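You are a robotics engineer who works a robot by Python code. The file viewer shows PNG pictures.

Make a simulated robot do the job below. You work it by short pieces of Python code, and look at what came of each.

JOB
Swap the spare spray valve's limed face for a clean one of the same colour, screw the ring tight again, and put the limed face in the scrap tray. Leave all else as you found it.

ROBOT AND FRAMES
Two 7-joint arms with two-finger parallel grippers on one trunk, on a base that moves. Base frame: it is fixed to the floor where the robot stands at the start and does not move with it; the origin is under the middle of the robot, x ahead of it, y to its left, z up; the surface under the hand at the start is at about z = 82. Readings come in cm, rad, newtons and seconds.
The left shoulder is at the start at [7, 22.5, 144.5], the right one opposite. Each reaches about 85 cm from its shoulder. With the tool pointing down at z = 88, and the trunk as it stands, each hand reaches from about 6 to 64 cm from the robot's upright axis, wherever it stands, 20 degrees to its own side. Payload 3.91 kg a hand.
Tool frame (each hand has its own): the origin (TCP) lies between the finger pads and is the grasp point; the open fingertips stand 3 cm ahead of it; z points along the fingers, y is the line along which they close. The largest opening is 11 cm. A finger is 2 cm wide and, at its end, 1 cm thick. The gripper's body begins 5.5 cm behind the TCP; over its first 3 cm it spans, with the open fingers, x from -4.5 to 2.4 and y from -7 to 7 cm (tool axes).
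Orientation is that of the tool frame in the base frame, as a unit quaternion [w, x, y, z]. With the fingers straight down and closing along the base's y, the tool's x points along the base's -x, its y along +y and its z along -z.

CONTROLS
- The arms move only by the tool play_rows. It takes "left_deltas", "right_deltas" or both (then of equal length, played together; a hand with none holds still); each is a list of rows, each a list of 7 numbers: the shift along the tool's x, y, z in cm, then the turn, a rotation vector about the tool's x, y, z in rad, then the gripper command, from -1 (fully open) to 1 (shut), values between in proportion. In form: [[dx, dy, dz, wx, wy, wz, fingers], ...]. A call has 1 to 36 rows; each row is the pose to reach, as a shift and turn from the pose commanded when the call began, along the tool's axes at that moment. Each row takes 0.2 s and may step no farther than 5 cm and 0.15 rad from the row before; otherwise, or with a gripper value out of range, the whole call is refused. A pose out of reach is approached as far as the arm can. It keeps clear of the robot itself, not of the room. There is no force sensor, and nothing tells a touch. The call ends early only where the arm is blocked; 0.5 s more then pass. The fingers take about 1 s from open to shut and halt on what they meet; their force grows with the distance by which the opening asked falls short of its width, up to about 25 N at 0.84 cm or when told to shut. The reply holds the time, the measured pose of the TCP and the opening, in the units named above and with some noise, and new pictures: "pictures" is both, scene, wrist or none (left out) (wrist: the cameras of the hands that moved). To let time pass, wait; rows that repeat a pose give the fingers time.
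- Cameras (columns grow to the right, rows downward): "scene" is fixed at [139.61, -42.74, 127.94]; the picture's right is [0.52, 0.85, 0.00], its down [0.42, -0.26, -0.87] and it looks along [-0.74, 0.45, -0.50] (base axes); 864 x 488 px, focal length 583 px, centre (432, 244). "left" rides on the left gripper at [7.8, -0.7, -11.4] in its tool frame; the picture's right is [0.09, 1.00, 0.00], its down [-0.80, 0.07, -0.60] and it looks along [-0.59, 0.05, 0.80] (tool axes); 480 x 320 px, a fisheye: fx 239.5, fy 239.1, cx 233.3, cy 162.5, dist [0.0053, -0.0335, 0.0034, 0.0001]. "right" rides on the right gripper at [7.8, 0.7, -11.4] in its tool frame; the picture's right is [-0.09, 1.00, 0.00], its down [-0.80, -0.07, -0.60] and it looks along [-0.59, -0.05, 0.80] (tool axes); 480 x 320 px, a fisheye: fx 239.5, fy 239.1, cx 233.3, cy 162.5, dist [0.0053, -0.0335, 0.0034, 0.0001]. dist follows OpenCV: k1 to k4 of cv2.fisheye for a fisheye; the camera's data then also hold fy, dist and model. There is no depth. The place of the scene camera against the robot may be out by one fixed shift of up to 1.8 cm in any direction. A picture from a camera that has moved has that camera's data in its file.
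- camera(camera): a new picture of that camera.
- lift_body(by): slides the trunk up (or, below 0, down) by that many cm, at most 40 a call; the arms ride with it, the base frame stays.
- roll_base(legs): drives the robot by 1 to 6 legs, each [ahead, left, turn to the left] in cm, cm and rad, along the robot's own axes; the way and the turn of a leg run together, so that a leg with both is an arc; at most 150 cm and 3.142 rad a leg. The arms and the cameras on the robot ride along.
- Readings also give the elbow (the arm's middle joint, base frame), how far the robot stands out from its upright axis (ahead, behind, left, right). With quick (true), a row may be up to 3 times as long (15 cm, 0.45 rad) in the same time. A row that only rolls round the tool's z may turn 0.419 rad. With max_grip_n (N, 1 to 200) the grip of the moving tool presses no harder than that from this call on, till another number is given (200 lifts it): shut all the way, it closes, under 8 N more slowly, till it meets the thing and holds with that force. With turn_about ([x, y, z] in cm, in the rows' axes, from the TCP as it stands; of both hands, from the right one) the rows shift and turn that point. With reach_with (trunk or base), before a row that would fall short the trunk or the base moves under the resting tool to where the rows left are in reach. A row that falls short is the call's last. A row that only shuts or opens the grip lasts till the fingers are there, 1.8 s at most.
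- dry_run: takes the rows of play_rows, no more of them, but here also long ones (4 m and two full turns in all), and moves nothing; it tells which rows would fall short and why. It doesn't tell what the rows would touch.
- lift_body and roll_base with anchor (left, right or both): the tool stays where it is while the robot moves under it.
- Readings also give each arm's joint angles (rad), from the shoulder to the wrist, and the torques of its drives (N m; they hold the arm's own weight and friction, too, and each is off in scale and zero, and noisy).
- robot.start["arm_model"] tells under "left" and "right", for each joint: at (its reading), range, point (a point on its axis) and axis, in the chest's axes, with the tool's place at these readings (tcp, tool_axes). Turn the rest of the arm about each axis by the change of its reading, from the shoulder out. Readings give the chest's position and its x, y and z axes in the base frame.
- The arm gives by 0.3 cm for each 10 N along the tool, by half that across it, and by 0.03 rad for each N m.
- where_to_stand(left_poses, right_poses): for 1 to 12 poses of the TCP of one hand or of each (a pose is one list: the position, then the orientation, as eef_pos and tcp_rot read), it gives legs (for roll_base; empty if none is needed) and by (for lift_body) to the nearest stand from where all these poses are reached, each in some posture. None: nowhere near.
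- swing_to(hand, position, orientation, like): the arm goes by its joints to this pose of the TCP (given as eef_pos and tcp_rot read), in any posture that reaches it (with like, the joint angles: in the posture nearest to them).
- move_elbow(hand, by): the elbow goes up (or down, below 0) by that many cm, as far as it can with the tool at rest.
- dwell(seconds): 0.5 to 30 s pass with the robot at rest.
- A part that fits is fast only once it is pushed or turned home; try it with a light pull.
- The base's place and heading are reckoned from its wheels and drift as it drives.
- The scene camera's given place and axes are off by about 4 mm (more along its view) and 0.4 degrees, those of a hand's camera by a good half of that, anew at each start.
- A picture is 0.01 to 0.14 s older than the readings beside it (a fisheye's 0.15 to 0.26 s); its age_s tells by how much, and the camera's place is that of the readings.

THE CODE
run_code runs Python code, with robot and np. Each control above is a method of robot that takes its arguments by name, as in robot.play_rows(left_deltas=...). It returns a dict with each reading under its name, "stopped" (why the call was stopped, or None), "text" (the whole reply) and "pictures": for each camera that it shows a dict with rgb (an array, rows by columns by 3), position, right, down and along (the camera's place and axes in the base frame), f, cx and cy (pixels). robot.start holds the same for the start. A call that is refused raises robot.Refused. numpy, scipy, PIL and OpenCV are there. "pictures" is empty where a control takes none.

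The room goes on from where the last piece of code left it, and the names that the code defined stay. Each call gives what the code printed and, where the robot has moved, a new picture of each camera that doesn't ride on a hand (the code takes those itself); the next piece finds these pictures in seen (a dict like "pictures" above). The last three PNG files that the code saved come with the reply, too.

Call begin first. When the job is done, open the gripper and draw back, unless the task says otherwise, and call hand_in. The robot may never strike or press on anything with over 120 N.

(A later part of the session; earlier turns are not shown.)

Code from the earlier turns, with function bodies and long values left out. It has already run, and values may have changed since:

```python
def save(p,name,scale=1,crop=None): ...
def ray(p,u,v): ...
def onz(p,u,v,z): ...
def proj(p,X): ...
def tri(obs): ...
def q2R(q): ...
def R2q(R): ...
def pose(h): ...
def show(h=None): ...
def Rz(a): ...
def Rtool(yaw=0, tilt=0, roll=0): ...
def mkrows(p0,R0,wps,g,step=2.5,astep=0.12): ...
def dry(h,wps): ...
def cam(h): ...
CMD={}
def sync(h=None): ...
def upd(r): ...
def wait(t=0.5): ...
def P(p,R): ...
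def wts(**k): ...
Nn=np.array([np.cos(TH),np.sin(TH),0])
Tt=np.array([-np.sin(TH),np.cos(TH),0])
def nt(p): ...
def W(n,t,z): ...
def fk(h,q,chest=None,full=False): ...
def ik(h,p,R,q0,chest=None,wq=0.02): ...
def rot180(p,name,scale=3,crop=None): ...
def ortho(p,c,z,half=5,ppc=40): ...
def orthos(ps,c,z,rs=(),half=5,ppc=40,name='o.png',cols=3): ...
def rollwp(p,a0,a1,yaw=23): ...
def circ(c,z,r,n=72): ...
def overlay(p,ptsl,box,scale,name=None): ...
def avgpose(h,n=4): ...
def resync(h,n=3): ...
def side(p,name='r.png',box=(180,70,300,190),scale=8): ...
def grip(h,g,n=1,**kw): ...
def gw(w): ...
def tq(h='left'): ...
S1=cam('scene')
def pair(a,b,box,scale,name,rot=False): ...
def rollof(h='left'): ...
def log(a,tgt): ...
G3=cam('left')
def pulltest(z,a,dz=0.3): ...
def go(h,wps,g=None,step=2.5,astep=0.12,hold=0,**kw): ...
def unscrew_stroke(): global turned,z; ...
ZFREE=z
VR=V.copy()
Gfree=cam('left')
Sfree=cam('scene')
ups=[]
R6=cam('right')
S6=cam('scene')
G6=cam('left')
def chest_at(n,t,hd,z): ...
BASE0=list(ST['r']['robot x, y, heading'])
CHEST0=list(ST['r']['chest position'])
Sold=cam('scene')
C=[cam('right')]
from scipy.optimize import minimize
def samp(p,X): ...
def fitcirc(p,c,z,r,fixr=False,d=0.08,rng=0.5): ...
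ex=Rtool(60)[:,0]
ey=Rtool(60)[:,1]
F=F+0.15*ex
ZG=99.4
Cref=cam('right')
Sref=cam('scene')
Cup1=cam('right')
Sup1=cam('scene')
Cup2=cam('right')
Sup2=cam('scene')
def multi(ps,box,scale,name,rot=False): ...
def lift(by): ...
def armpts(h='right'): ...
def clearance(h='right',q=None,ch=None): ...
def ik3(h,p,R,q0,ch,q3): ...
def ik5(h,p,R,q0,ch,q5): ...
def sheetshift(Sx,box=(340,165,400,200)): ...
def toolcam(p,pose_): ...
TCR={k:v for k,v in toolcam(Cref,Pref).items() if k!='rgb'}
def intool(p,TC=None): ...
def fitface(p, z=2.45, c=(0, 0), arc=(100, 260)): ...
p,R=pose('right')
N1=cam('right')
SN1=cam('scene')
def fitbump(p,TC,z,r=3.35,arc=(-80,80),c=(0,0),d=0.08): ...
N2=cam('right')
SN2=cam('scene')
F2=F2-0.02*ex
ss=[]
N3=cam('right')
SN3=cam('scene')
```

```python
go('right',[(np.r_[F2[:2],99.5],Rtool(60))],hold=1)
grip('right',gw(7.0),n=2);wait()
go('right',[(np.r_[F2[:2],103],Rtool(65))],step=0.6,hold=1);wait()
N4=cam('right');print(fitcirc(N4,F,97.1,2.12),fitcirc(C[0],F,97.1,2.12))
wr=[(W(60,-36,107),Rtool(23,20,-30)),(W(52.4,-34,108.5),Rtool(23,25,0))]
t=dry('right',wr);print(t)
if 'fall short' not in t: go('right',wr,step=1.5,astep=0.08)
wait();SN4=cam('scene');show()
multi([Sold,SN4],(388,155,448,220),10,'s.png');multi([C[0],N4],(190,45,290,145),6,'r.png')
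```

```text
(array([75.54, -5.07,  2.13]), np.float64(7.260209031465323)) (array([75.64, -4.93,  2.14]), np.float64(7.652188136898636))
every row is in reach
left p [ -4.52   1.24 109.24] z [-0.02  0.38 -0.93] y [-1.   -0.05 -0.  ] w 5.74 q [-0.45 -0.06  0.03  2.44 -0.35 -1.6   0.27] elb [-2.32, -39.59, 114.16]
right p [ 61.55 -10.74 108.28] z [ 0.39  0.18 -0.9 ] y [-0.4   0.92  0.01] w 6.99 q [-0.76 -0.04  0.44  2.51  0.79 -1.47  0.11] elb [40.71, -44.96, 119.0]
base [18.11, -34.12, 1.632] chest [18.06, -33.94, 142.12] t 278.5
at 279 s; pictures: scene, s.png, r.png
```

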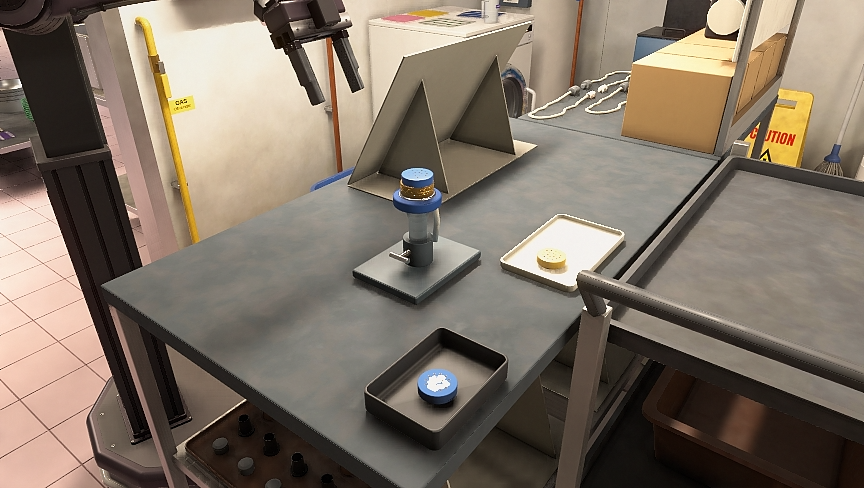

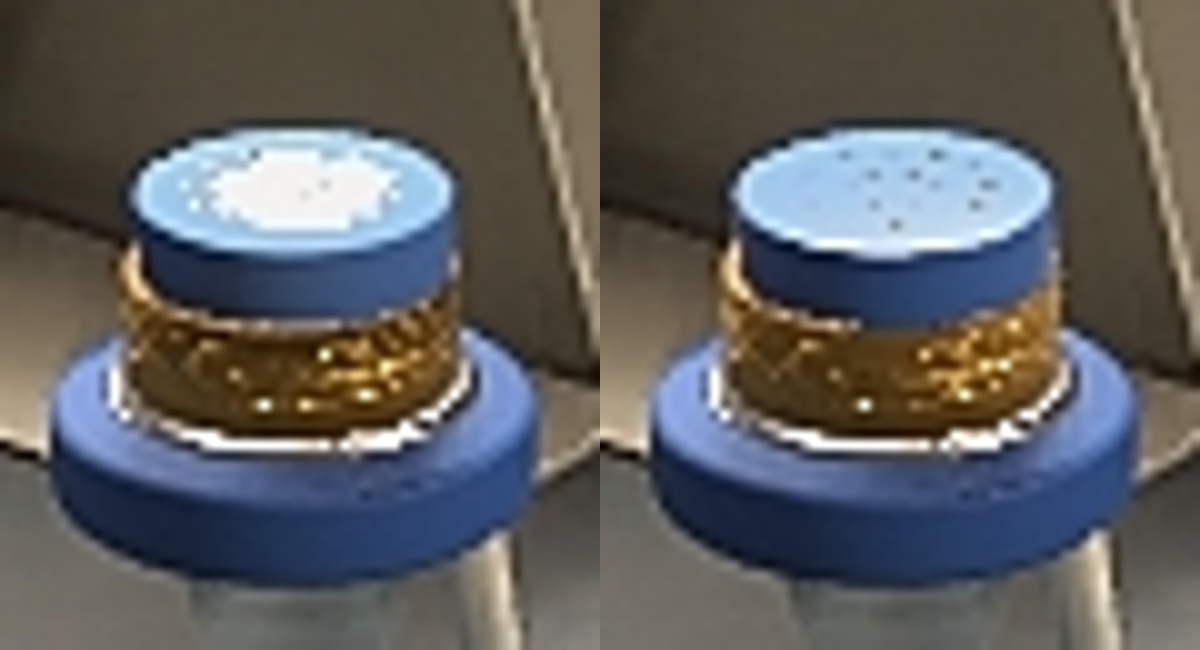

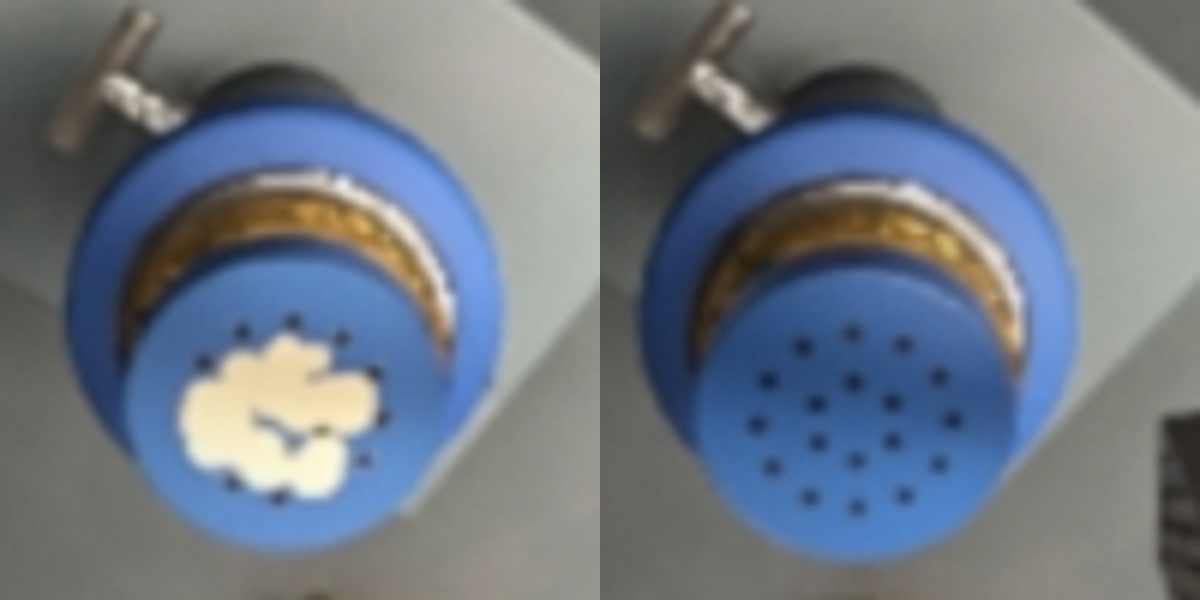

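```python
r=upd(robot.roll_base(legs=[[-12.1,-1.75,0],[0,0,float(-np.radians(70.5))],[2.3,0,0]]))
sync();show();print(BASE0,CHEST0,nt(np.r_[r['robot x, y, heading'][:2],0]))
lift(-5.7)
wr=[(W(40,-80,103),Rtool(0,35)),(W(50,-60,102),Rtool(45,50)),(W(57,-48,99.3),Rtool(73,60))]
print(dry('right',wr))
wl=[(W(55,-33,105),Rtool(23,15,-60)),(np.r_[VR[:2],105],Rtool(23,0,-90)),(np.r_[VR[:2],ZFREE+4.5],Rtool(23,0,-90))]
print(dry('left',wl))
```

```text
left p [ 48.96 -11.91 108.95] z [ 0.34  0.14 -0.93] y [-0.38  0.93 -0.  ] w 5.74 q [-0.45 -0.06  0.03  2.44 -0.35 -1.6   0.27] elb [10.9, -27.44, 114.09]
right p [ 59.33 -78.23 108.19] z [ 0.28 -0.32 -0.9 ] y [ 0.74  0.67 -0.01] w 6.99 q [-0.77 -0.02  0.43  2.51  0.79 -1.48  0.14] elb [19.66, -70.73, 119.45]
base [22.59, -45.11, 0.395] chest [23.51, -44.63, 142.04] t 283.2
[22.32, -44.88, 0.398] [23.29, -44.54, 136.37] [  3.17 -50.35   0.  ]
lift [-0.84 -0.32 -5.57] dev R [-0.34 -0.31  0.18] L [-0.35 -0.26  0.21]
every row is in reach
every row is in reach
at 284 s; pictures: scene
```

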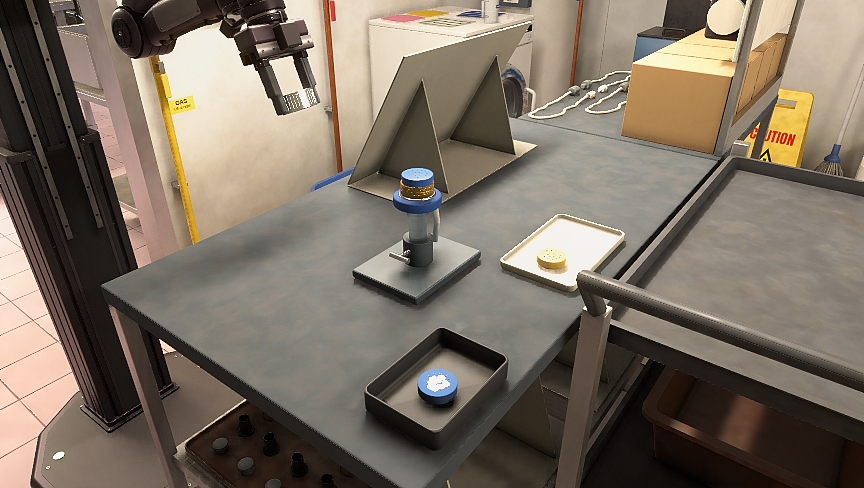

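```python
wait();sync()
go('right',wr,step=3,astep=0.12,g=-1.0)
go('left',wl,step=2,astep=0.1,hold=1);wait();show();print(pose('left')[0]-CMD['left'][0])
M1=cam('left');SM1=cam('scene');RM1=cam('right')
TCL={k:v for k,v in toolcam(ups[3][1],ups[3][2]).items() if k!='rgb'}
multi([S6,SM1],(380,115,455,220),8,'s.png');multi([G6,M1],(180,40,300,190),5,'l.png');multi([R6,RM1],(200,80,280,190),7,'r.png',True)
print(fitbump(G6,TCL,103.3-93.1,arc=(-70,70)),fitbump(M1,TCL,103.3-93.1,arc=(-70,70)))
```

```text
left p [ 75.77  -5.26 103.43] z [ 0. -0. -1.] y [-0.92 -0.39 -0.  ] w 5.74 q [ 0.75 -0.06 -0.15  1.08  0.23 -1.82  1.5 ] elb [41.29, -15.22, 115.5]
right p [ 71.24 -21.92  99.17] z [ 0.25  0.83 -0.5 ] y [-0.96  0.29  0.  ] w 11.01 q [ 0.02 -0.14 -0.09  1.64 -0.78 -0.69 -0.04] elb [38.12, -58.07, 106.56]
base [22.58, -45.12, 0.395] chest [23.15, -44.68, 136.39] t 295.3
[ 0.06 -0.02  0.01]
[-0.04  0.1 ] [-0.03  0.2 ]
at 295 s; pictures: scene, s.png, l.png, r.png
```

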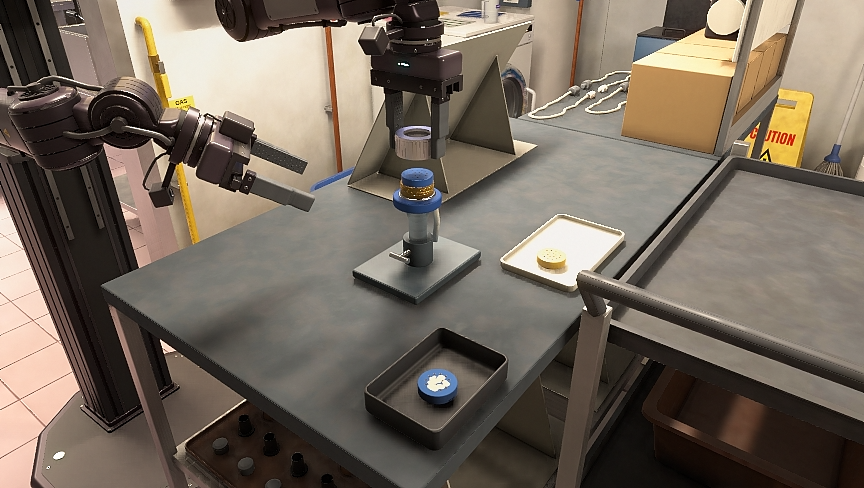

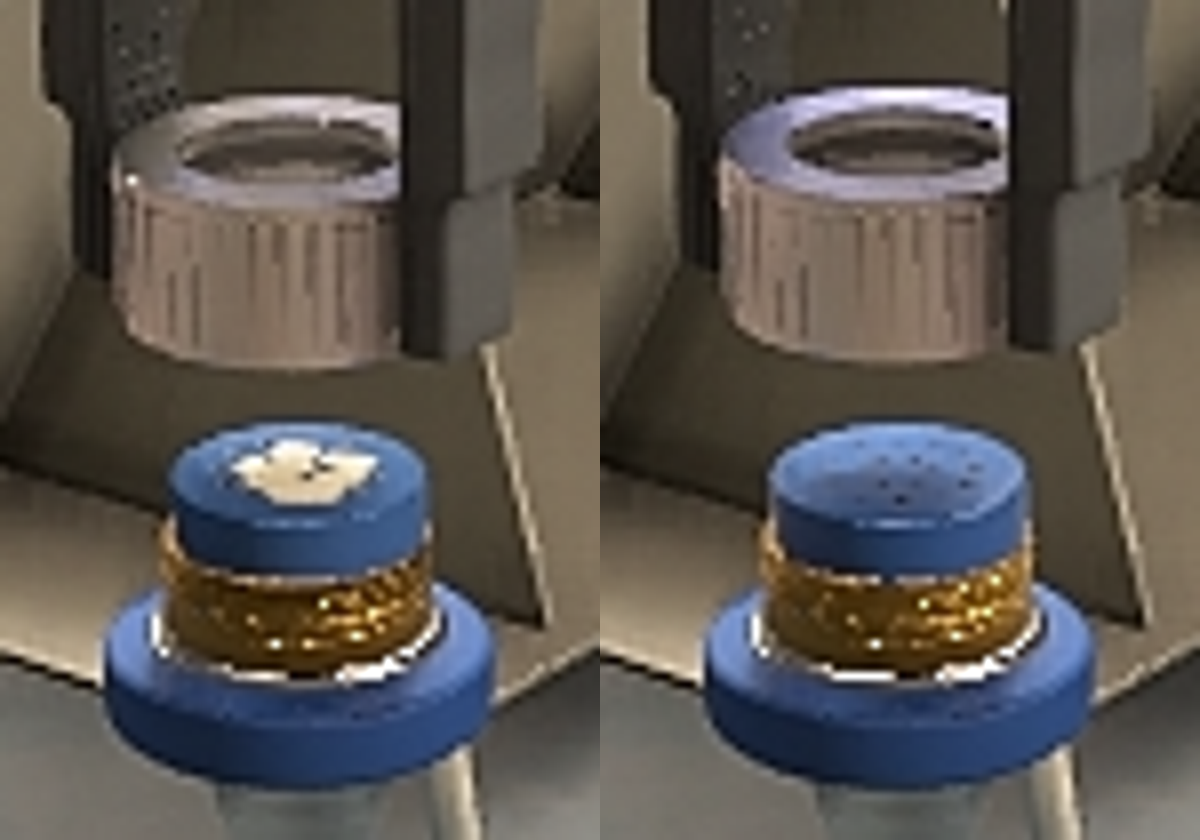

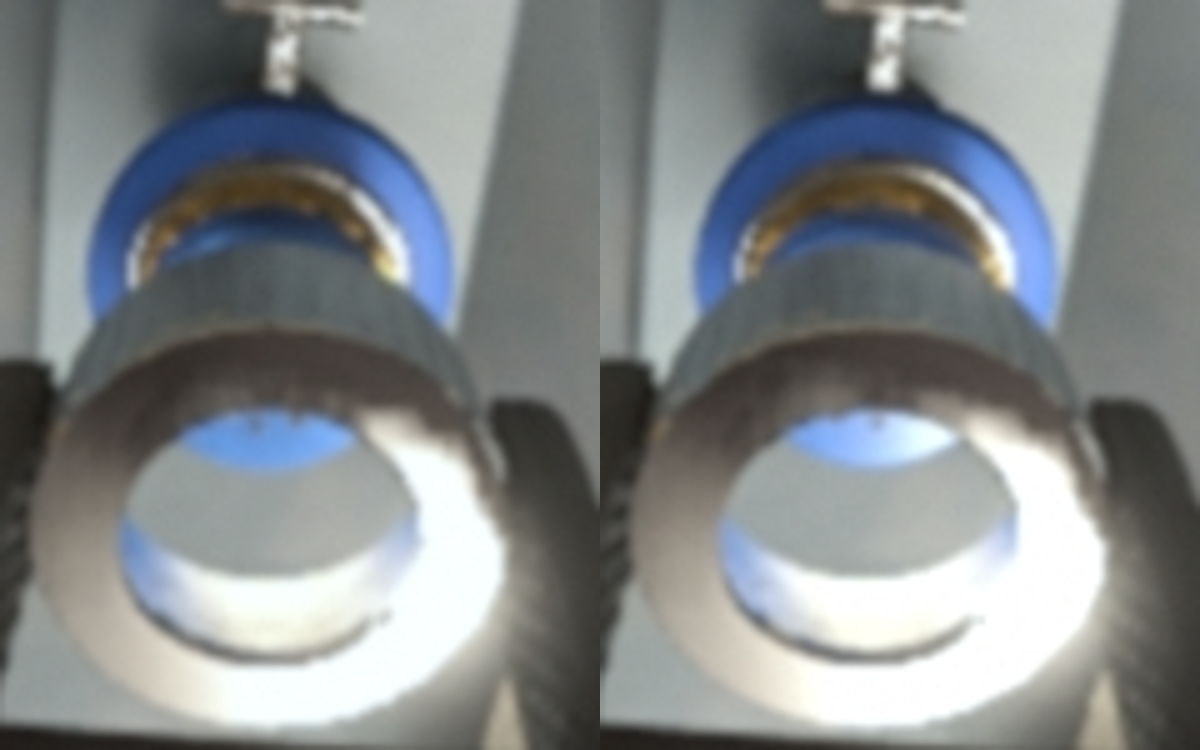

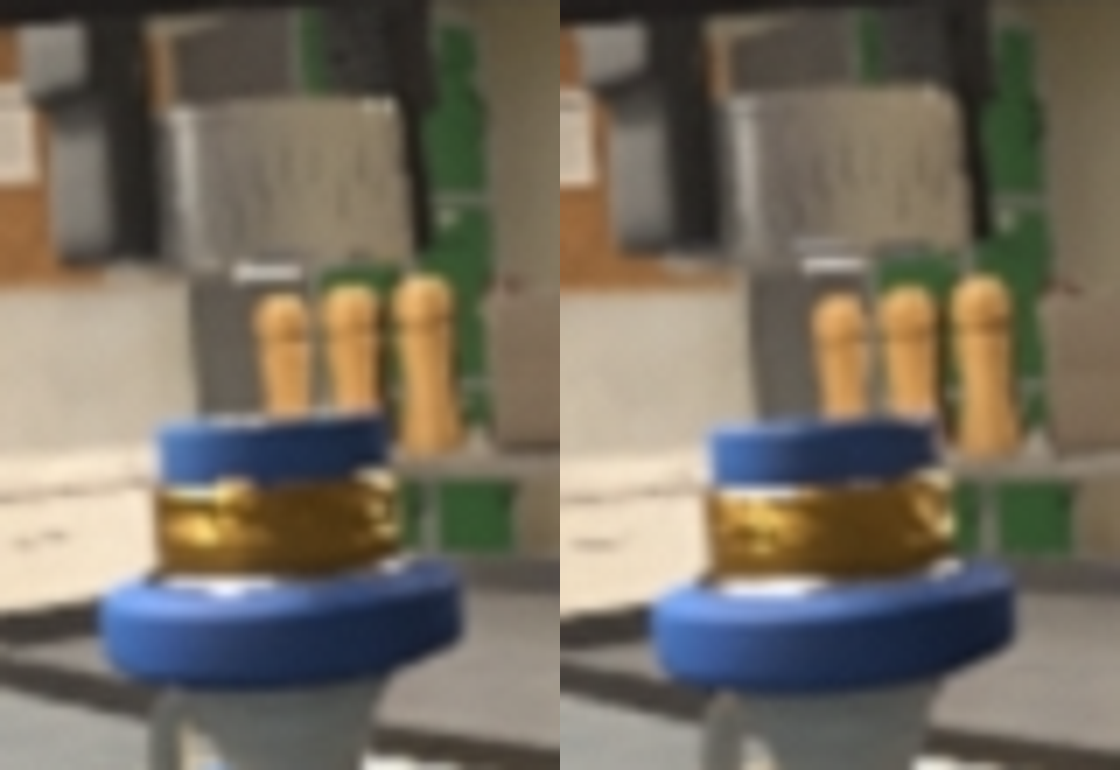

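```python
for i,dz in enumerate((1,2,3,4.5)): print(dz,fitbump(ups[i][1],TCL,98.8+dz-93.1,arc=(-70,70)))
print('free',fitbump(Gfree,TCL,98.8-93.1,arc=(-70,70)),'threaded',fitbump(G3,TCL,98.2-93.1,arc=(-70,70)))
V2=VR-0.15*Nn-0.08*Tt; DZ=-0.17
go('left',[(np.r_[V2[:2],ZFREE+DZ+3.0],Rtool(23,0,-90))],step=0.4,hold=1);wait();log(3,CMD['left'][0])
M2=cam('left');SM2=cam('scene');print(fitbump(M2,TCL,98.8+3-93.1,arc=(-70,70)))
multi([ups[2][0],SM2],(380,125,455,220),8,'s.png');multi([ups[2][1],M2],(180,40,300,190),5,'l.png')
```

```text
1 [-0.01  0.13]
2 [-0.02  0.05]
3 [-0.    0.11]
4.5 [-0.03  0.11]
free [-0.06  0.04] threaded [0.06 0.05]
3 roll -89.8 dp [-0.12  0.06  0.11] w 5.74 tq [17.39 -1.33  0.77  8.4  -0.14 -0.01 -0.07] q [ 0.73 -0.07 -0.15  1.06  0.24 -1.79  1.5 ]
[-0.09  0.05]
at 297 s; pictures: scene, s.png, l.png
```

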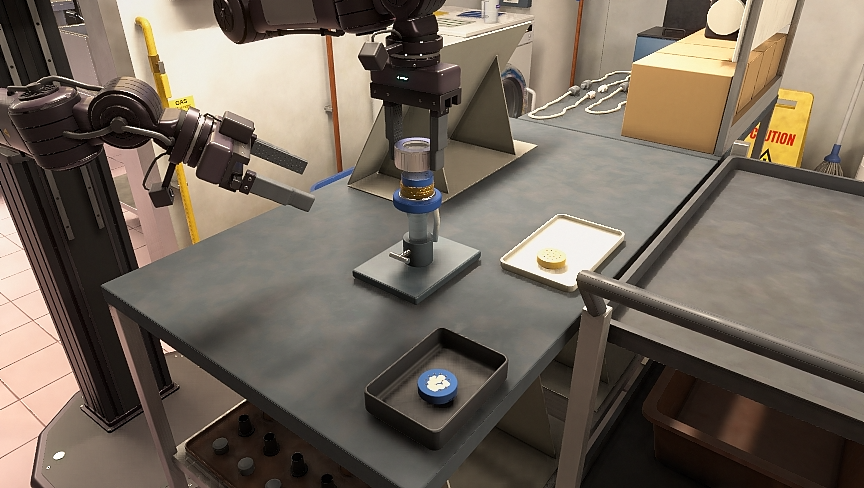

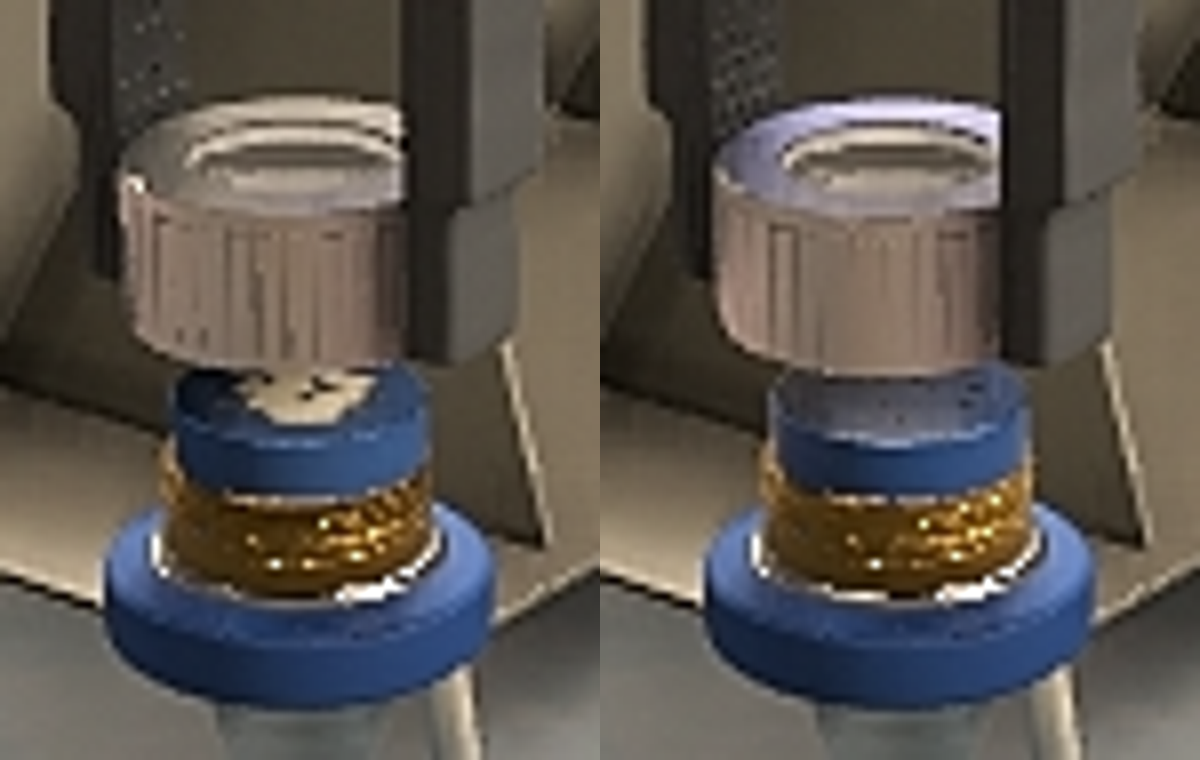

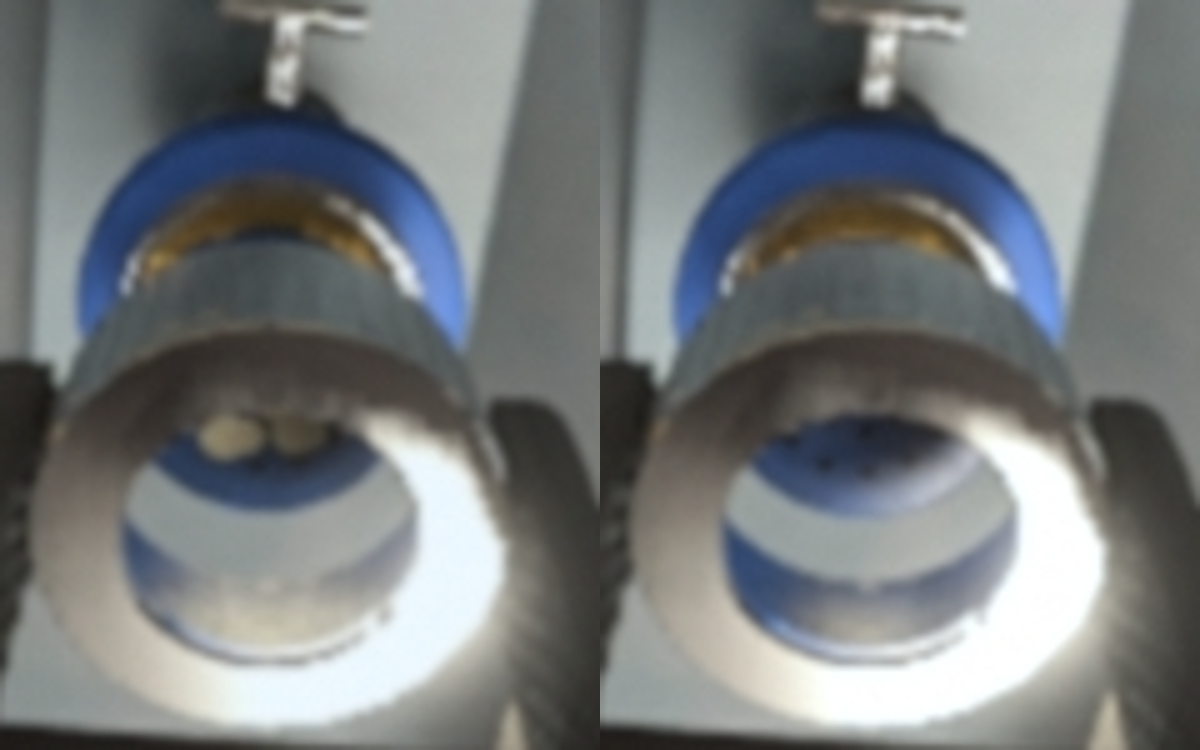

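```python
V2=V2+0.04*Tt
ims=[]
for dz in (2.0,1.4,0.9,0.5,0.2,0.0,-0.2,-0.35):
    go('left',[(np.r_[V2[:2],ZFREE+DZ+dz],Rtool(23,0,-90))],step=0.3,hold=1);log(dz,CMD['left'][0])
    if pose('left')[0][2]-CMD['left'][0][2]>0.45: print('contact');break
wait();M3=cam('left');SM3=cam('scene');print(fitbump(M3,TCL,98.8-93.1,arc=(-70,70)))
multi([Sfree,SM3],(385,145,455,215),9,'s.png');multi([Gfree,M3],(180,60,300,190),5,'l.png')
```

```text
2.0 roll -89.8 dp [-0.08  0.14  0.15] w 5.74 tq [17.61 -2.02  0.46  8.89 -0.17 -0.01 -0.04] q [ 0.72 -0.07 -0.14  1.04  0.24 -1.76  1.5 ]
1.4 roll -89.8 dp [ 0.02 -0.04  0.1 ] w 5.74 tq [17.46 -1.98  0.59  8.62 -0.14  0.   -0.06] q [ 0.72 -0.07 -0.14  1.02  0.24 -1.75  1.49]
0.9 roll -89.8 dp [-0.02  0.05 -0.05] w 5.74 tq [17.2  -2.02  0.27  8.81 -0.07  0.04 -0.07] q [ 0.71 -0.07 -0.14  1.02  0.24 -1.74  1.49]
0.5 roll -89.8 dp [-0.04 -0.    0.03] w 5.74 tq [17.59 -2.39  0.55  8.75 -0.14  0.03 -0.04] q [ 0.72 -0.07 -0.14  1.01  0.24 -1.72  1.49]
0.2 roll -89.8 dp [-0.03 -0.01  0.05] w 5.74 tq [17.3  -2.6   0.83  8.3  -0.18  0.13 -0.1 ] q [ 0.72 -0.07 -0.14  1.    0.24 -1.72  1.49]
0.0 roll -89.8 dp [-0.01  0.1   0.14] w 5.74 tq [17.6  -3.09  0.53  9.17 -0.26  0.27 -0.09] q [ 0.72 -0.07 -0.14  0.99  0.24 -1.71  1.49]
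-0.2 roll -89.7 dp [-0.03  0.07  0.18] w 5.74 tq [17.04 -1.46  0.53  8.49 -0.09  0.39 -0.1 ] q [ 0.71 -0.07 -0.14  0.99  0.24 -1.71  1.49]
-0.35 roll -89.7 dp [-0.03  0.07  0.33] w 5.74 tq [15.02 -2.93 -0.24  8.03 -0.15  0.   -0.03] q [ 0.72 -0.07 -0.14  0.99  0.24 -1.71  1.49]
[-0.11  0.05]
at 303 s; pictures: scene, s.png, l.png
```

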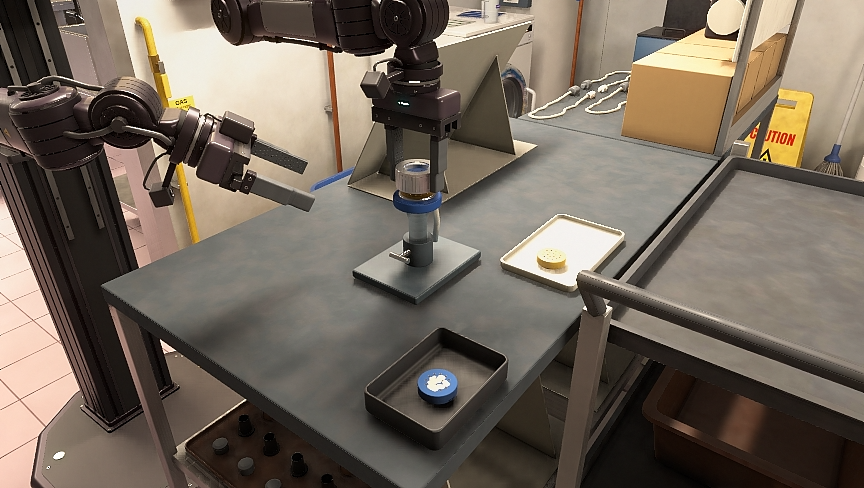

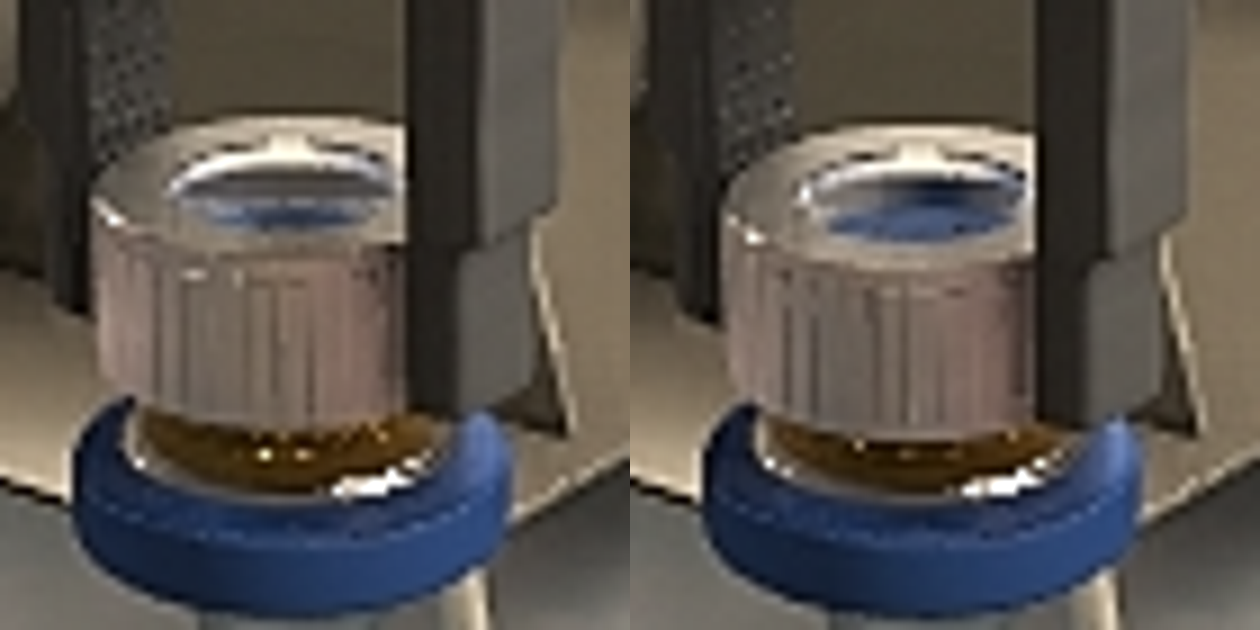

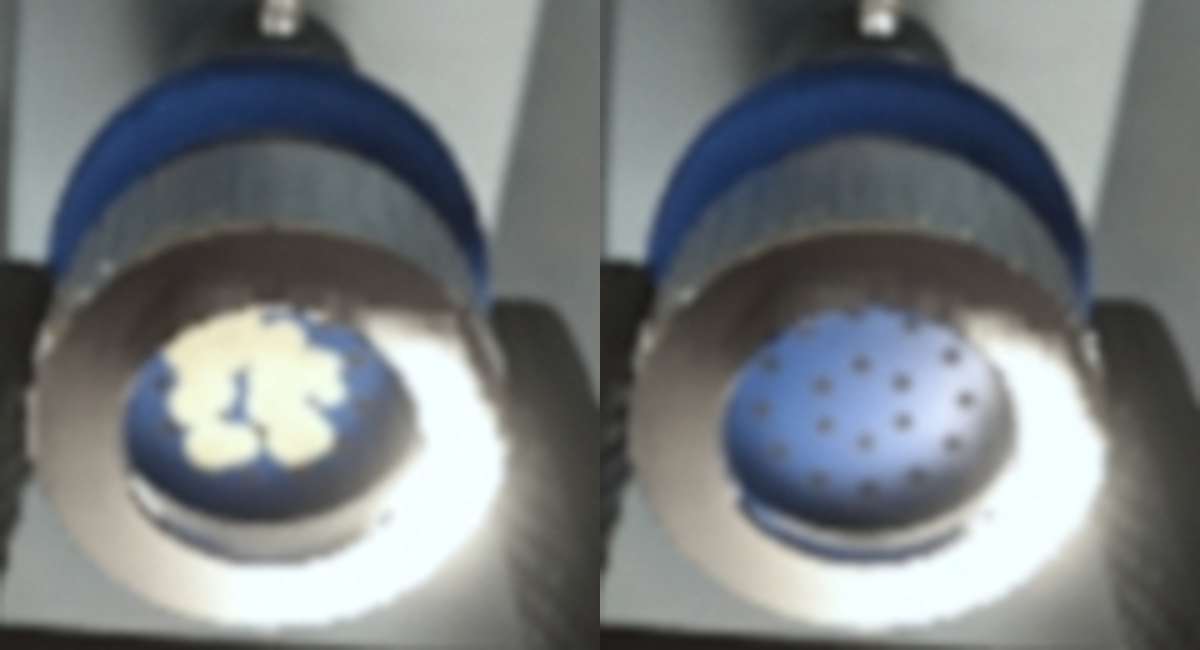

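```python
V=V2.copy();z=ZFREE+DZ-0.35;PITCH=0.25;screwed=0
for a0,a1 in ((-90,-45),(-45,0),(0,45),(45,90)):
    z-=PITCH*abs(a1-a0)/360
    tg=np.r_[V[:2],z]
    go('left',[(tg,Rtool(23,0,a1))],astep=0.08);log(a1,tg)
screwed+=180
Sa,Sb=pulltest(z,90,0.6)
multi([SM3,Sa,Sb],(385,145,455,215),7,'s.png');print(z)
```

```text
-45 roll -45.1 dp [-0.05  0.16  0.37] w 5.74 tq [15.47 -2.   -0.27  6.8  -0.33  0.46 -0.14] q [ 0.71 -0.07 -0.06  0.99 -0.12 -1.71  1.  ]
0 roll -0.4 dp [-0.1   0.2   0.38] w 5.74 tq [16.13 -1.97  0.16  6.66 -0.28  0.88 -0.14] q [ 0.74 -0.06  0.02  0.95 -0.47 -1.7   0.52]
45 roll 44.6 dp [-0.06  0.34  0.4 ] w 5.74 tq [15.94 -2.56  0.23  6.31 -0.21  0.84 -0.1 ] q [ 0.82 -0.04  0.06  0.82 -0.87 -1.67  0.08]
90 roll 89.6 dp [-0.01  0.39  0.41] w 5.74 tq [15.96 -3.2   1.1   6.99 -0.08  0.8  -0.06] q [ 0.94  0.02 -0.02  0.62 -1.19 -1.54 -0.37]
pull dz [0.   0.   0.01] dtq [ 5.01  0.61  0.19  2.71  0.03 -0.23 -0.02]
98.27499999999999
at 314 s; pictures: scene, s.png
```

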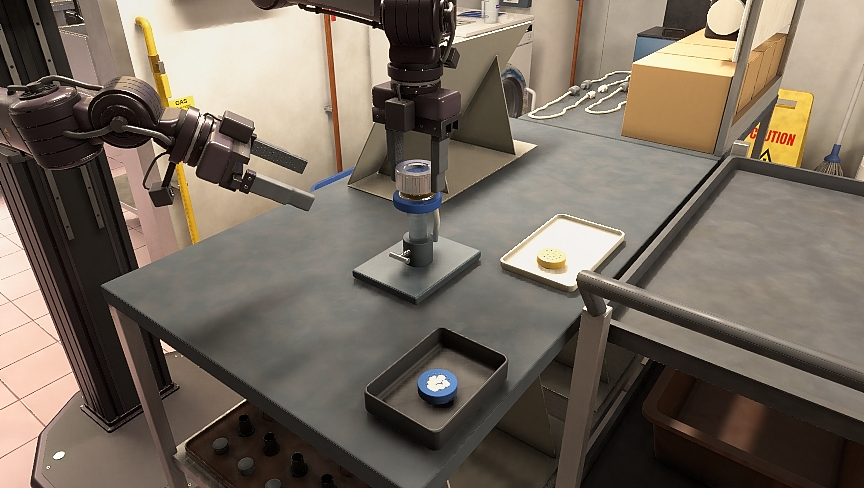

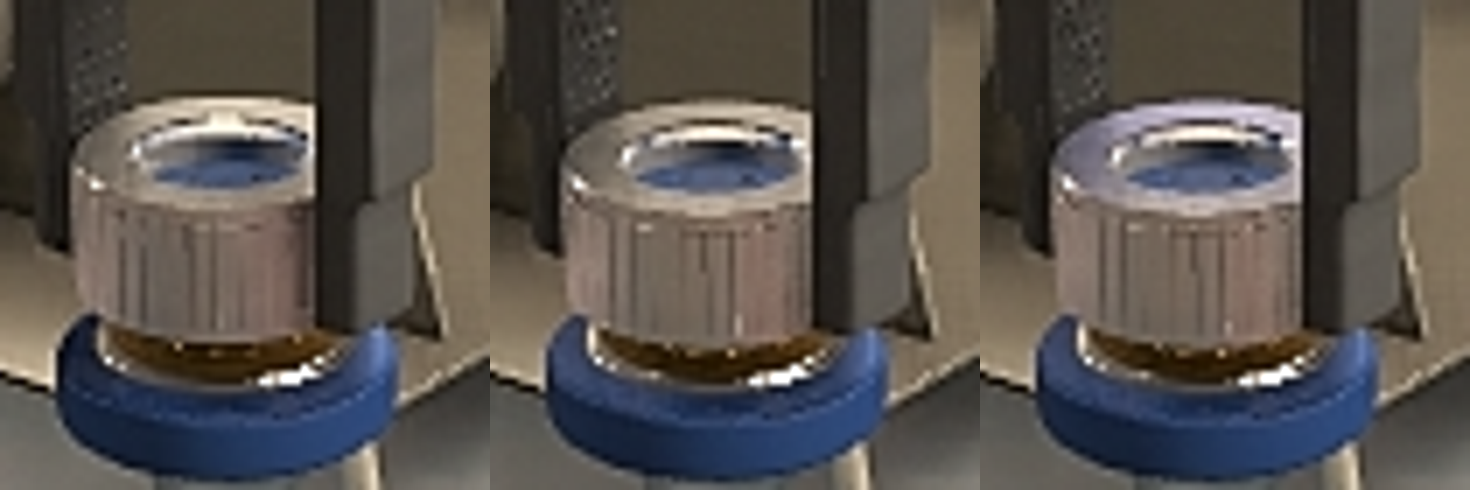

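```python
z=98.5;V=V+0.12*Tt
go('left',[(np.r_[V[:2],z],Rtool(23,0,90))],hold=1)
def screw_stroke(segs=((-90,-30),(-30,30),(30,90)),lim=0.2):
    global z,screwed
    grip('left',gw(8.0),n=2)
    a=rollof()
    go('left',rollwp(np.r_[V[:2],z],round(a),-90),astep=0.2);log('open',np.r_[V[:2],z])
    grip('left',1,n=2);log('gripped',np.r_[V[:2],z])
    for a0,a1 in segs:
        z-=PITCH*abs(a1-a0)/360
        tg=np.r_[V[:2],z]
        go('left',[(tg,Rtool(23,0,a1))],astep=0.1);log(a1,tg)
        screwed+=a1-a0
        if tq()[6]<-0.07-lim: print('torque up');return False
    return True
ok=screw_stroke();Sa=cam('scene')
if ok: ok=screw_stroke()
Sb=cam('scene');print(screwed,z)
multi([Sa,Sb],(385,145,455,215),9,'s.png')
```

```text
open roll -90.3 dp [-0.14 -0.04  0.14] w 8.02 tq [17.11 -1.29  0.3   8.08 -0.24 -0.01 -0.13] q [ 0.71 -0.07 -0.13  1.    0.24 -1.71  1.49]
gripped roll -90.2 dp [-0.05 -0.    0.15] w 5.73 tq [16.24 -2.35  0.86  7.46 -0.23 -0.6  -0.11] q [ 0.71 -0.07 -0.13  0.99  0.24 -1.71  1.5 ]
-30 roll -30.4 dp [-0.06 -0.    0.15] w 5.73 tq [15.89 -2.14  0.58  7.64 -0.26 -0.44 -0.14] q [ 0.71 -0.07 -0.03  0.99 -0.24 -1.71  0.84]
30 roll 29.9 dp [-0.03 -0.11  0.11] w 5.73 tq [16.36 -0.9   0.33  6.77 -0.31 -0.23 -0.12] q [ 0.8  -0.04  0.06  0.86 -0.81 -1.68  0.29]
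90 roll 89.9 dp [-0.03 -0.1   0.13] w 5.73 tq [17.8   0.1   0.98  6.73 -0.27 -0.07 -0.12] q [ 0.95  0.03 -0.04  0.61 -1.22 -1.51 -0.34]
open roll -90.3 dp [-0.1  -0.04  0.19] w 8.03 tq [16.79 -1.22  0.59  7.69 -0.13  0.06 -0.08] q [ 0.7  -0.07 -0.12  1.    0.19 -1.71  1.53]
gripped roll -90.3 dp [0.03 0.02 0.17] w 5.74 tq [15.54 -2.05  0.4   7.99 -0.12 -0.51 -0.09] q [ 0.71 -0.07 -0.12  0.99  0.19 -1.7   1.53]
-30 roll -30.1 dp [0.05 0.02 0.18] w 5.74 tq [16.52 -1.41 -0.14  7.64 -0.32 -0.76 -0.11] q [ 0.72 -0.07 -0.02  0.98 -0.28 -1.71  0.87]
30 roll 30.2 dp [0.11 0.08 0.13] w 5.74 tq [16.14  0.13  0.24  6.96 -0.35 -0.69 -0.12] q [ 0.8  -0.04  0.06  0.84 -0.84 -1.67  0.3 ]
90 roll 90.1 dp [0.09 0.06 0.14] w 5.74 tq [18.08  0.86  1.1   7.03 -0.42 -0.49 -0.15] q [ 0.94  0.03 -0.04  0.62 -1.22 -1.52 -0.35]
540 98.24999999999997
at 343 s; pictures: scene, s.png
```

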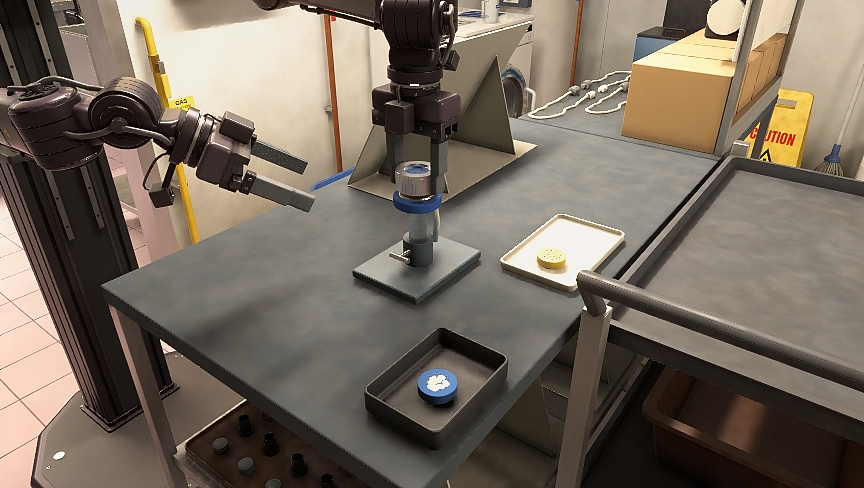

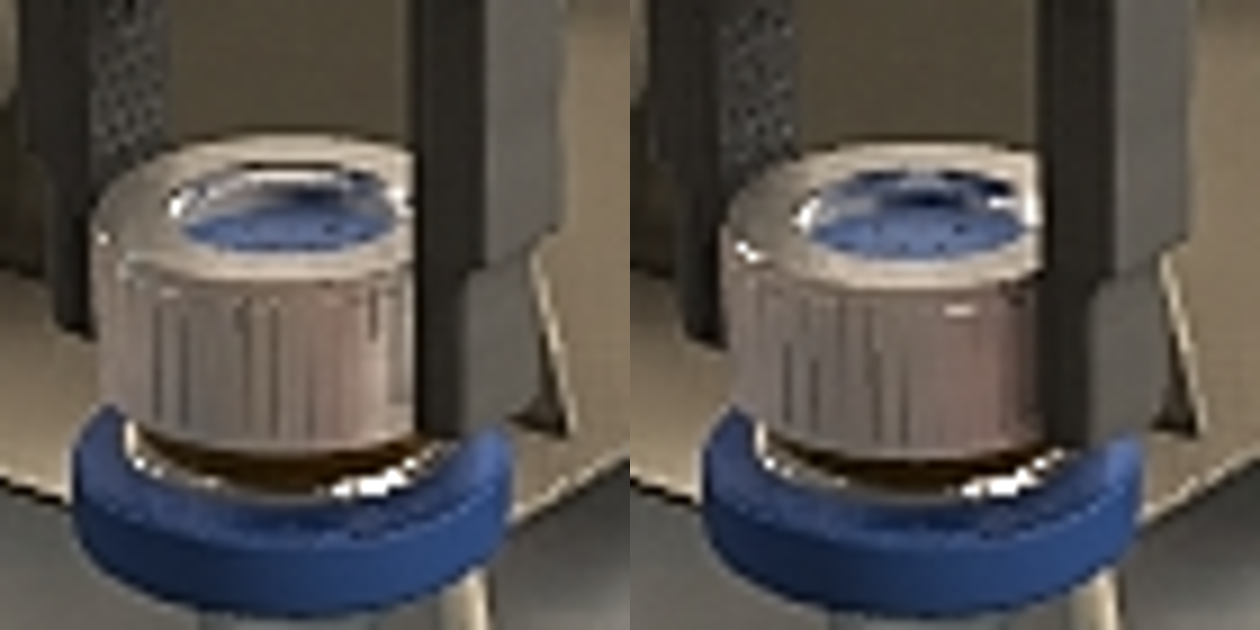

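```python
V=V+0.1*Nn-0.04*Tt
ok=screw_stroke();Sa=cam('scene')
if ok: ok=screw_stroke()
Sb=cam('scene');print(screwed,z)
multi([Sa,Sb],(385,145,455,215),9,'s.png')
```

```text
open roll -90.0 dp [-0.09  0.01  0.24] w 8.04 tq [16.82 -2.03  0.45  8.26 -0.14  0.   -0.07] q [ 0.72 -0.08 -0.12  0.98  0.22 -1.7   1.5 ]
gripped roll -90.0 dp [-0.03 -0.12  0.1 ] w 5.75 tq [17.8  -2.1   0.09  8.31 -0.17  0.33 -0.05] q [ 0.72 -0.07 -0.13  0.97  0.22 -1.7   1.5 ]
-30 roll -30.1 dp [-0.03 -0.12  0.11] w 5.75 tq [17.83 -1.51  0.89  8.74 -0.1   0.6  -0.1 ] q [ 0.72 -0.07 -0.03  0.97 -0.26 -1.7   0.85]
30 roll 29.8 dp [-0.12 -0.08  0.06] w 5.74 tq [18.77 -1.06  0.43  8.22 -0.07  0.62 -0.11] q [ 0.81 -0.04  0.05  0.83 -0.81 -1.66  0.29]
90 roll 89.7 dp [-0.12 -0.08  0.07] w 5.74 tq [19.91 -0.18  1.51  8.21  0.26  0.52 -0.11] q [ 0.96  0.04 -0.07  0.59 -1.21 -1.49 -0.34]
open roll -90.1 dp [-0.14 -0.03  0.16] w 7.99 tq [16.59 -1.15  0.45  8.3  -0.24 -0.05 -0.12] q [ 0.71 -0.07 -0.12  0.99  0.18 -1.7   1.54]
gripped roll -90.1 dp [-0.12 -0.05  0.12] w 5.72 tq [18.39 -1.43  0.77  8.3  -0.12  0.72 -0.07] q [ 0.72 -0.07 -0.12  0.97  0.18 -1.7   1.54]
-30 roll -30.0 dp [-0.19  0.01  0.15] w 5.72 tq [18.77 -0.33  0.78  8.71 -0.11  0.81 -0.1 ] q [ 0.72 -0.07 -0.02  0.96 -0.29 -1.7   0.88]
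30 roll 29.8 dp [-0.21  0.05  0.15] w 5.72 tq [18.04 -1.15  0.88  8.53  0.01  0.4  -0.06] q [ 0.81 -0.03  0.05  0.82 -0.83 -1.65  0.3 ]
90 roll 89.7 dp [-0.14  0.08  0.17] w 5.72 tq [19.11  0.21  1.32  7.65  0.31  0.53 -0.14] q [ 0.95  0.04 -0.07  0.59 -1.19 -1.49 -0.36]
900 97.99999999999994
at 373 s; pictures: scene, s.png
```

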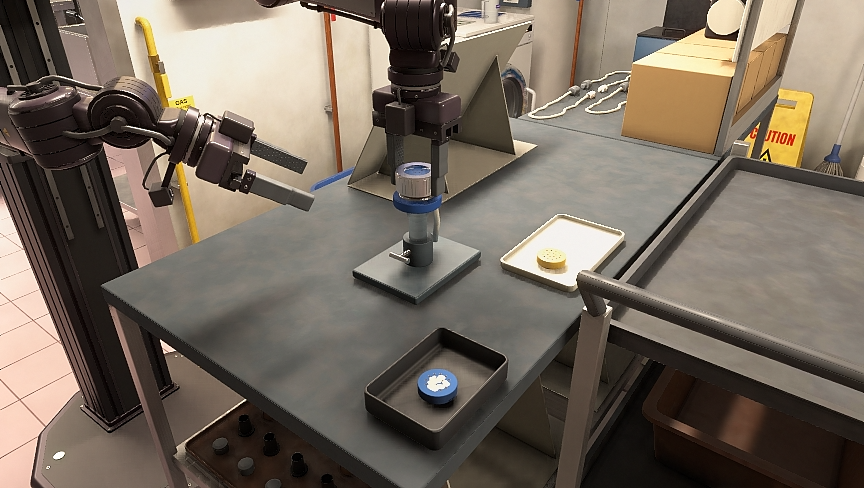

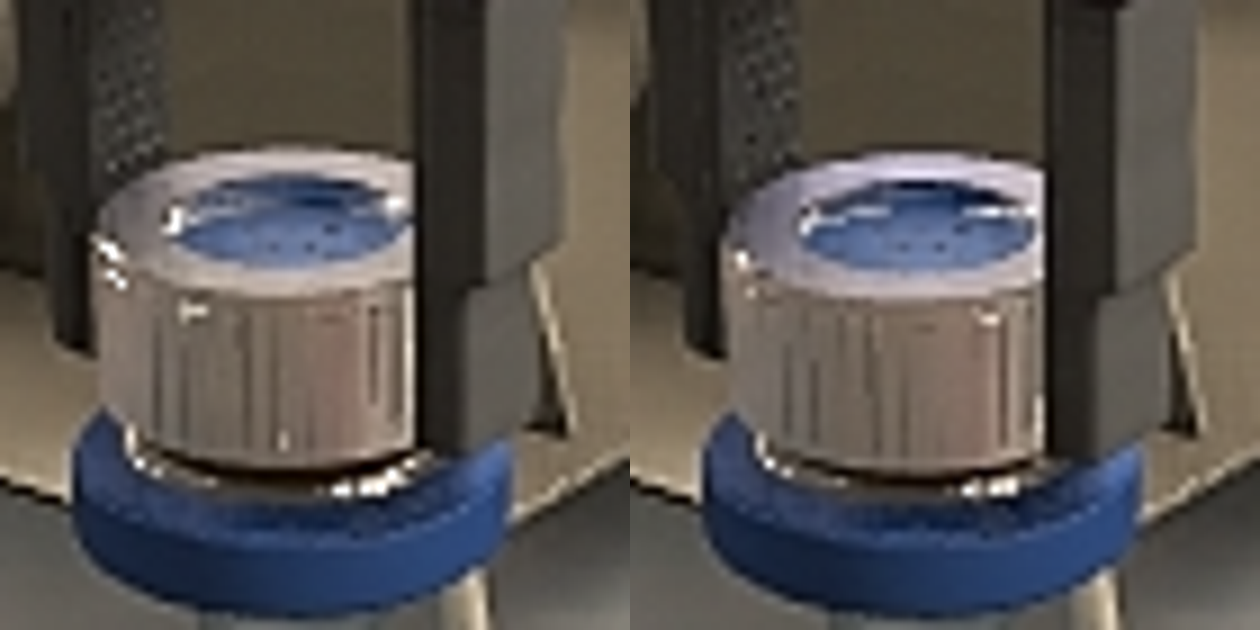

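```python
V=V-0.06*Nn
def standshift(Sx,box=(345,262,385,292)):
    return sheetshift(Sx,box),sheetshift(Sx,(400,282,440,312))
segs=[(-90,-60),(-60,-30)]+[(a,a+10) for a in range(-30,90,10)]
ok=screw_stroke(segs,lim=0.3)
Sb=cam('scene');print(screwed,z,standshift(Sb))
multi([S1,Sb],(385,145,455,215),9,'s.png')
```

```text
open roll -90.1 dp [-0.17  0.06  0.06] w 8.01 tq [17.   -2.29  0.49  8.18 -0.19 -0.03 -0.09] q [ 0.71 -0.08 -0.12  0.98  0.21 -1.69  1.51]
gripped roll -90.0 dp [-0.18  0.09  0.11] w 5.72 tq [17.17 -0.88  0.14  7.97 -0.07 -0.07 -0.04] q [ 0.71 -0.07 -0.12  0.97  0.21 -1.69  1.51]
-60 roll -60.1 dp [-0.18  0.09  0.11] w 5.72 tq [17.62 -1.84  0.33  8.19 -0.24  0.32 -0.09] q [ 0.71 -0.07 -0.07  0.98 -0.03 -1.69  1.19]
-30 roll -30.2 dp [-0.17  0.09  0.12] w 5.72 tq [18.07 -1.2   0.61  8.42 -0.23  0.53 -0.15] q [ 0.72 -0.07 -0.03  0.96 -0.27 -1.69  0.86]
-20 roll -19.8 dp [-0.18  0.09  0.12] w 5.72 tq [17.61 -1.28  0.12  9.03 -0.18  0.55 -0.1 ] q [ 0.73 -0.06 -0.01  0.95 -0.35 -1.69  0.75]
-10 roll -10.1 dp [-0.18  0.09  0.13] w 5.72 tq [16.55 -2.46 -0.09  8.55 -0.13  0.22 -0.02] q [ 0.73 -0.06  0.    0.95 -0.43 -1.68  0.65]
0 roll -0.1 dp [-0.18  0.09  0.12] w 5.72 tq [16.79 -2.43  0.08  7.4  -0.37  0.21 -0.11] q [ 0.74 -0.06  0.01  0.93 -0.5  -1.68  0.54]
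10 roll 9.7 dp [-0.18  0.09  0.13] w 5.72 tq [17.05 -2.49  0.09  7.53 -0.38  0.24 -0.11] q [ 0.75 -0.05  0.02  0.91 -0.58 -1.68  0.44]
20 roll 19.9 dp [-0.18  0.09  0.13] w 5.72 tq [17.01 -2.42  0.21  7.36 -0.36  0.31 -0.13] q [ 0.77 -0.05  0.03  0.89 -0.66 -1.67  0.33]
30 roll 29.7 dp [-0.18  0.08  0.13] w 5.72 tq [17.35 -2.83  0.22  7.44 -0.36  0.66 -0.15] q [ 0.78 -0.04  0.04  0.86 -0.73 -1.66  0.23]
40 roll 40.1 dp [-0.18  0.09  0.13] w 5.72 tq [16.83 -2.36  0.29  7.69 -0.3   0.64 -0.14] q [ 0.8  -0.03  0.04  0.83 -0.81 -1.65  0.12]
50 roll 50.0 dp [-0.18  0.08  0.14] w 5.72 tq [17.58 -1.75  0.1   7.32 -0.29  0.45 -0.12] q [ 0.82 -0.03  0.04  0.8  -0.89 -1.64  0.01]
60 roll 59.6 dp [-0.18  0.08  0.14] w 5.72 tq [17.32 -1.91  0.46  7.21 -0.28  0.58 -0.14] q [ 0.84 -0.02  0.03  0.76 -0.96 -1.62 -0.09]
70 roll 69.9 dp [-0.18  0.09  0.14] w 5.72 tq [17.77 -1.78  0.71  7.17 -0.35  0.53 -0.26] q [ 0.87 -0.01  0.02  0.72 -1.02 -1.59 -0.2 ]
80 roll 79.4 dp [-0.18  0.08  0.14] w 5.72 tq [17.36 -1.66  0.58  6.94 -0.46  0.6  -0.36] q [ 0.89  0.01 -0.    0.68 -1.08 -1.57 -0.3 ]
90 roll 89.2 dp [-0.17  0.08  0.15] w 5.72 tq [17.08 -1.85  1.09  7.68 -0.68  0.67 -0.54] q [ 0.92  0.02 -0.03  0.64 -1.13 -1.53 -0.41]
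torque up
1080 97.87499999999997 (array([0.04, 0.13]), array([-0.06,  0.1 ]))
at 394 s; pictures: scene, s.png
```

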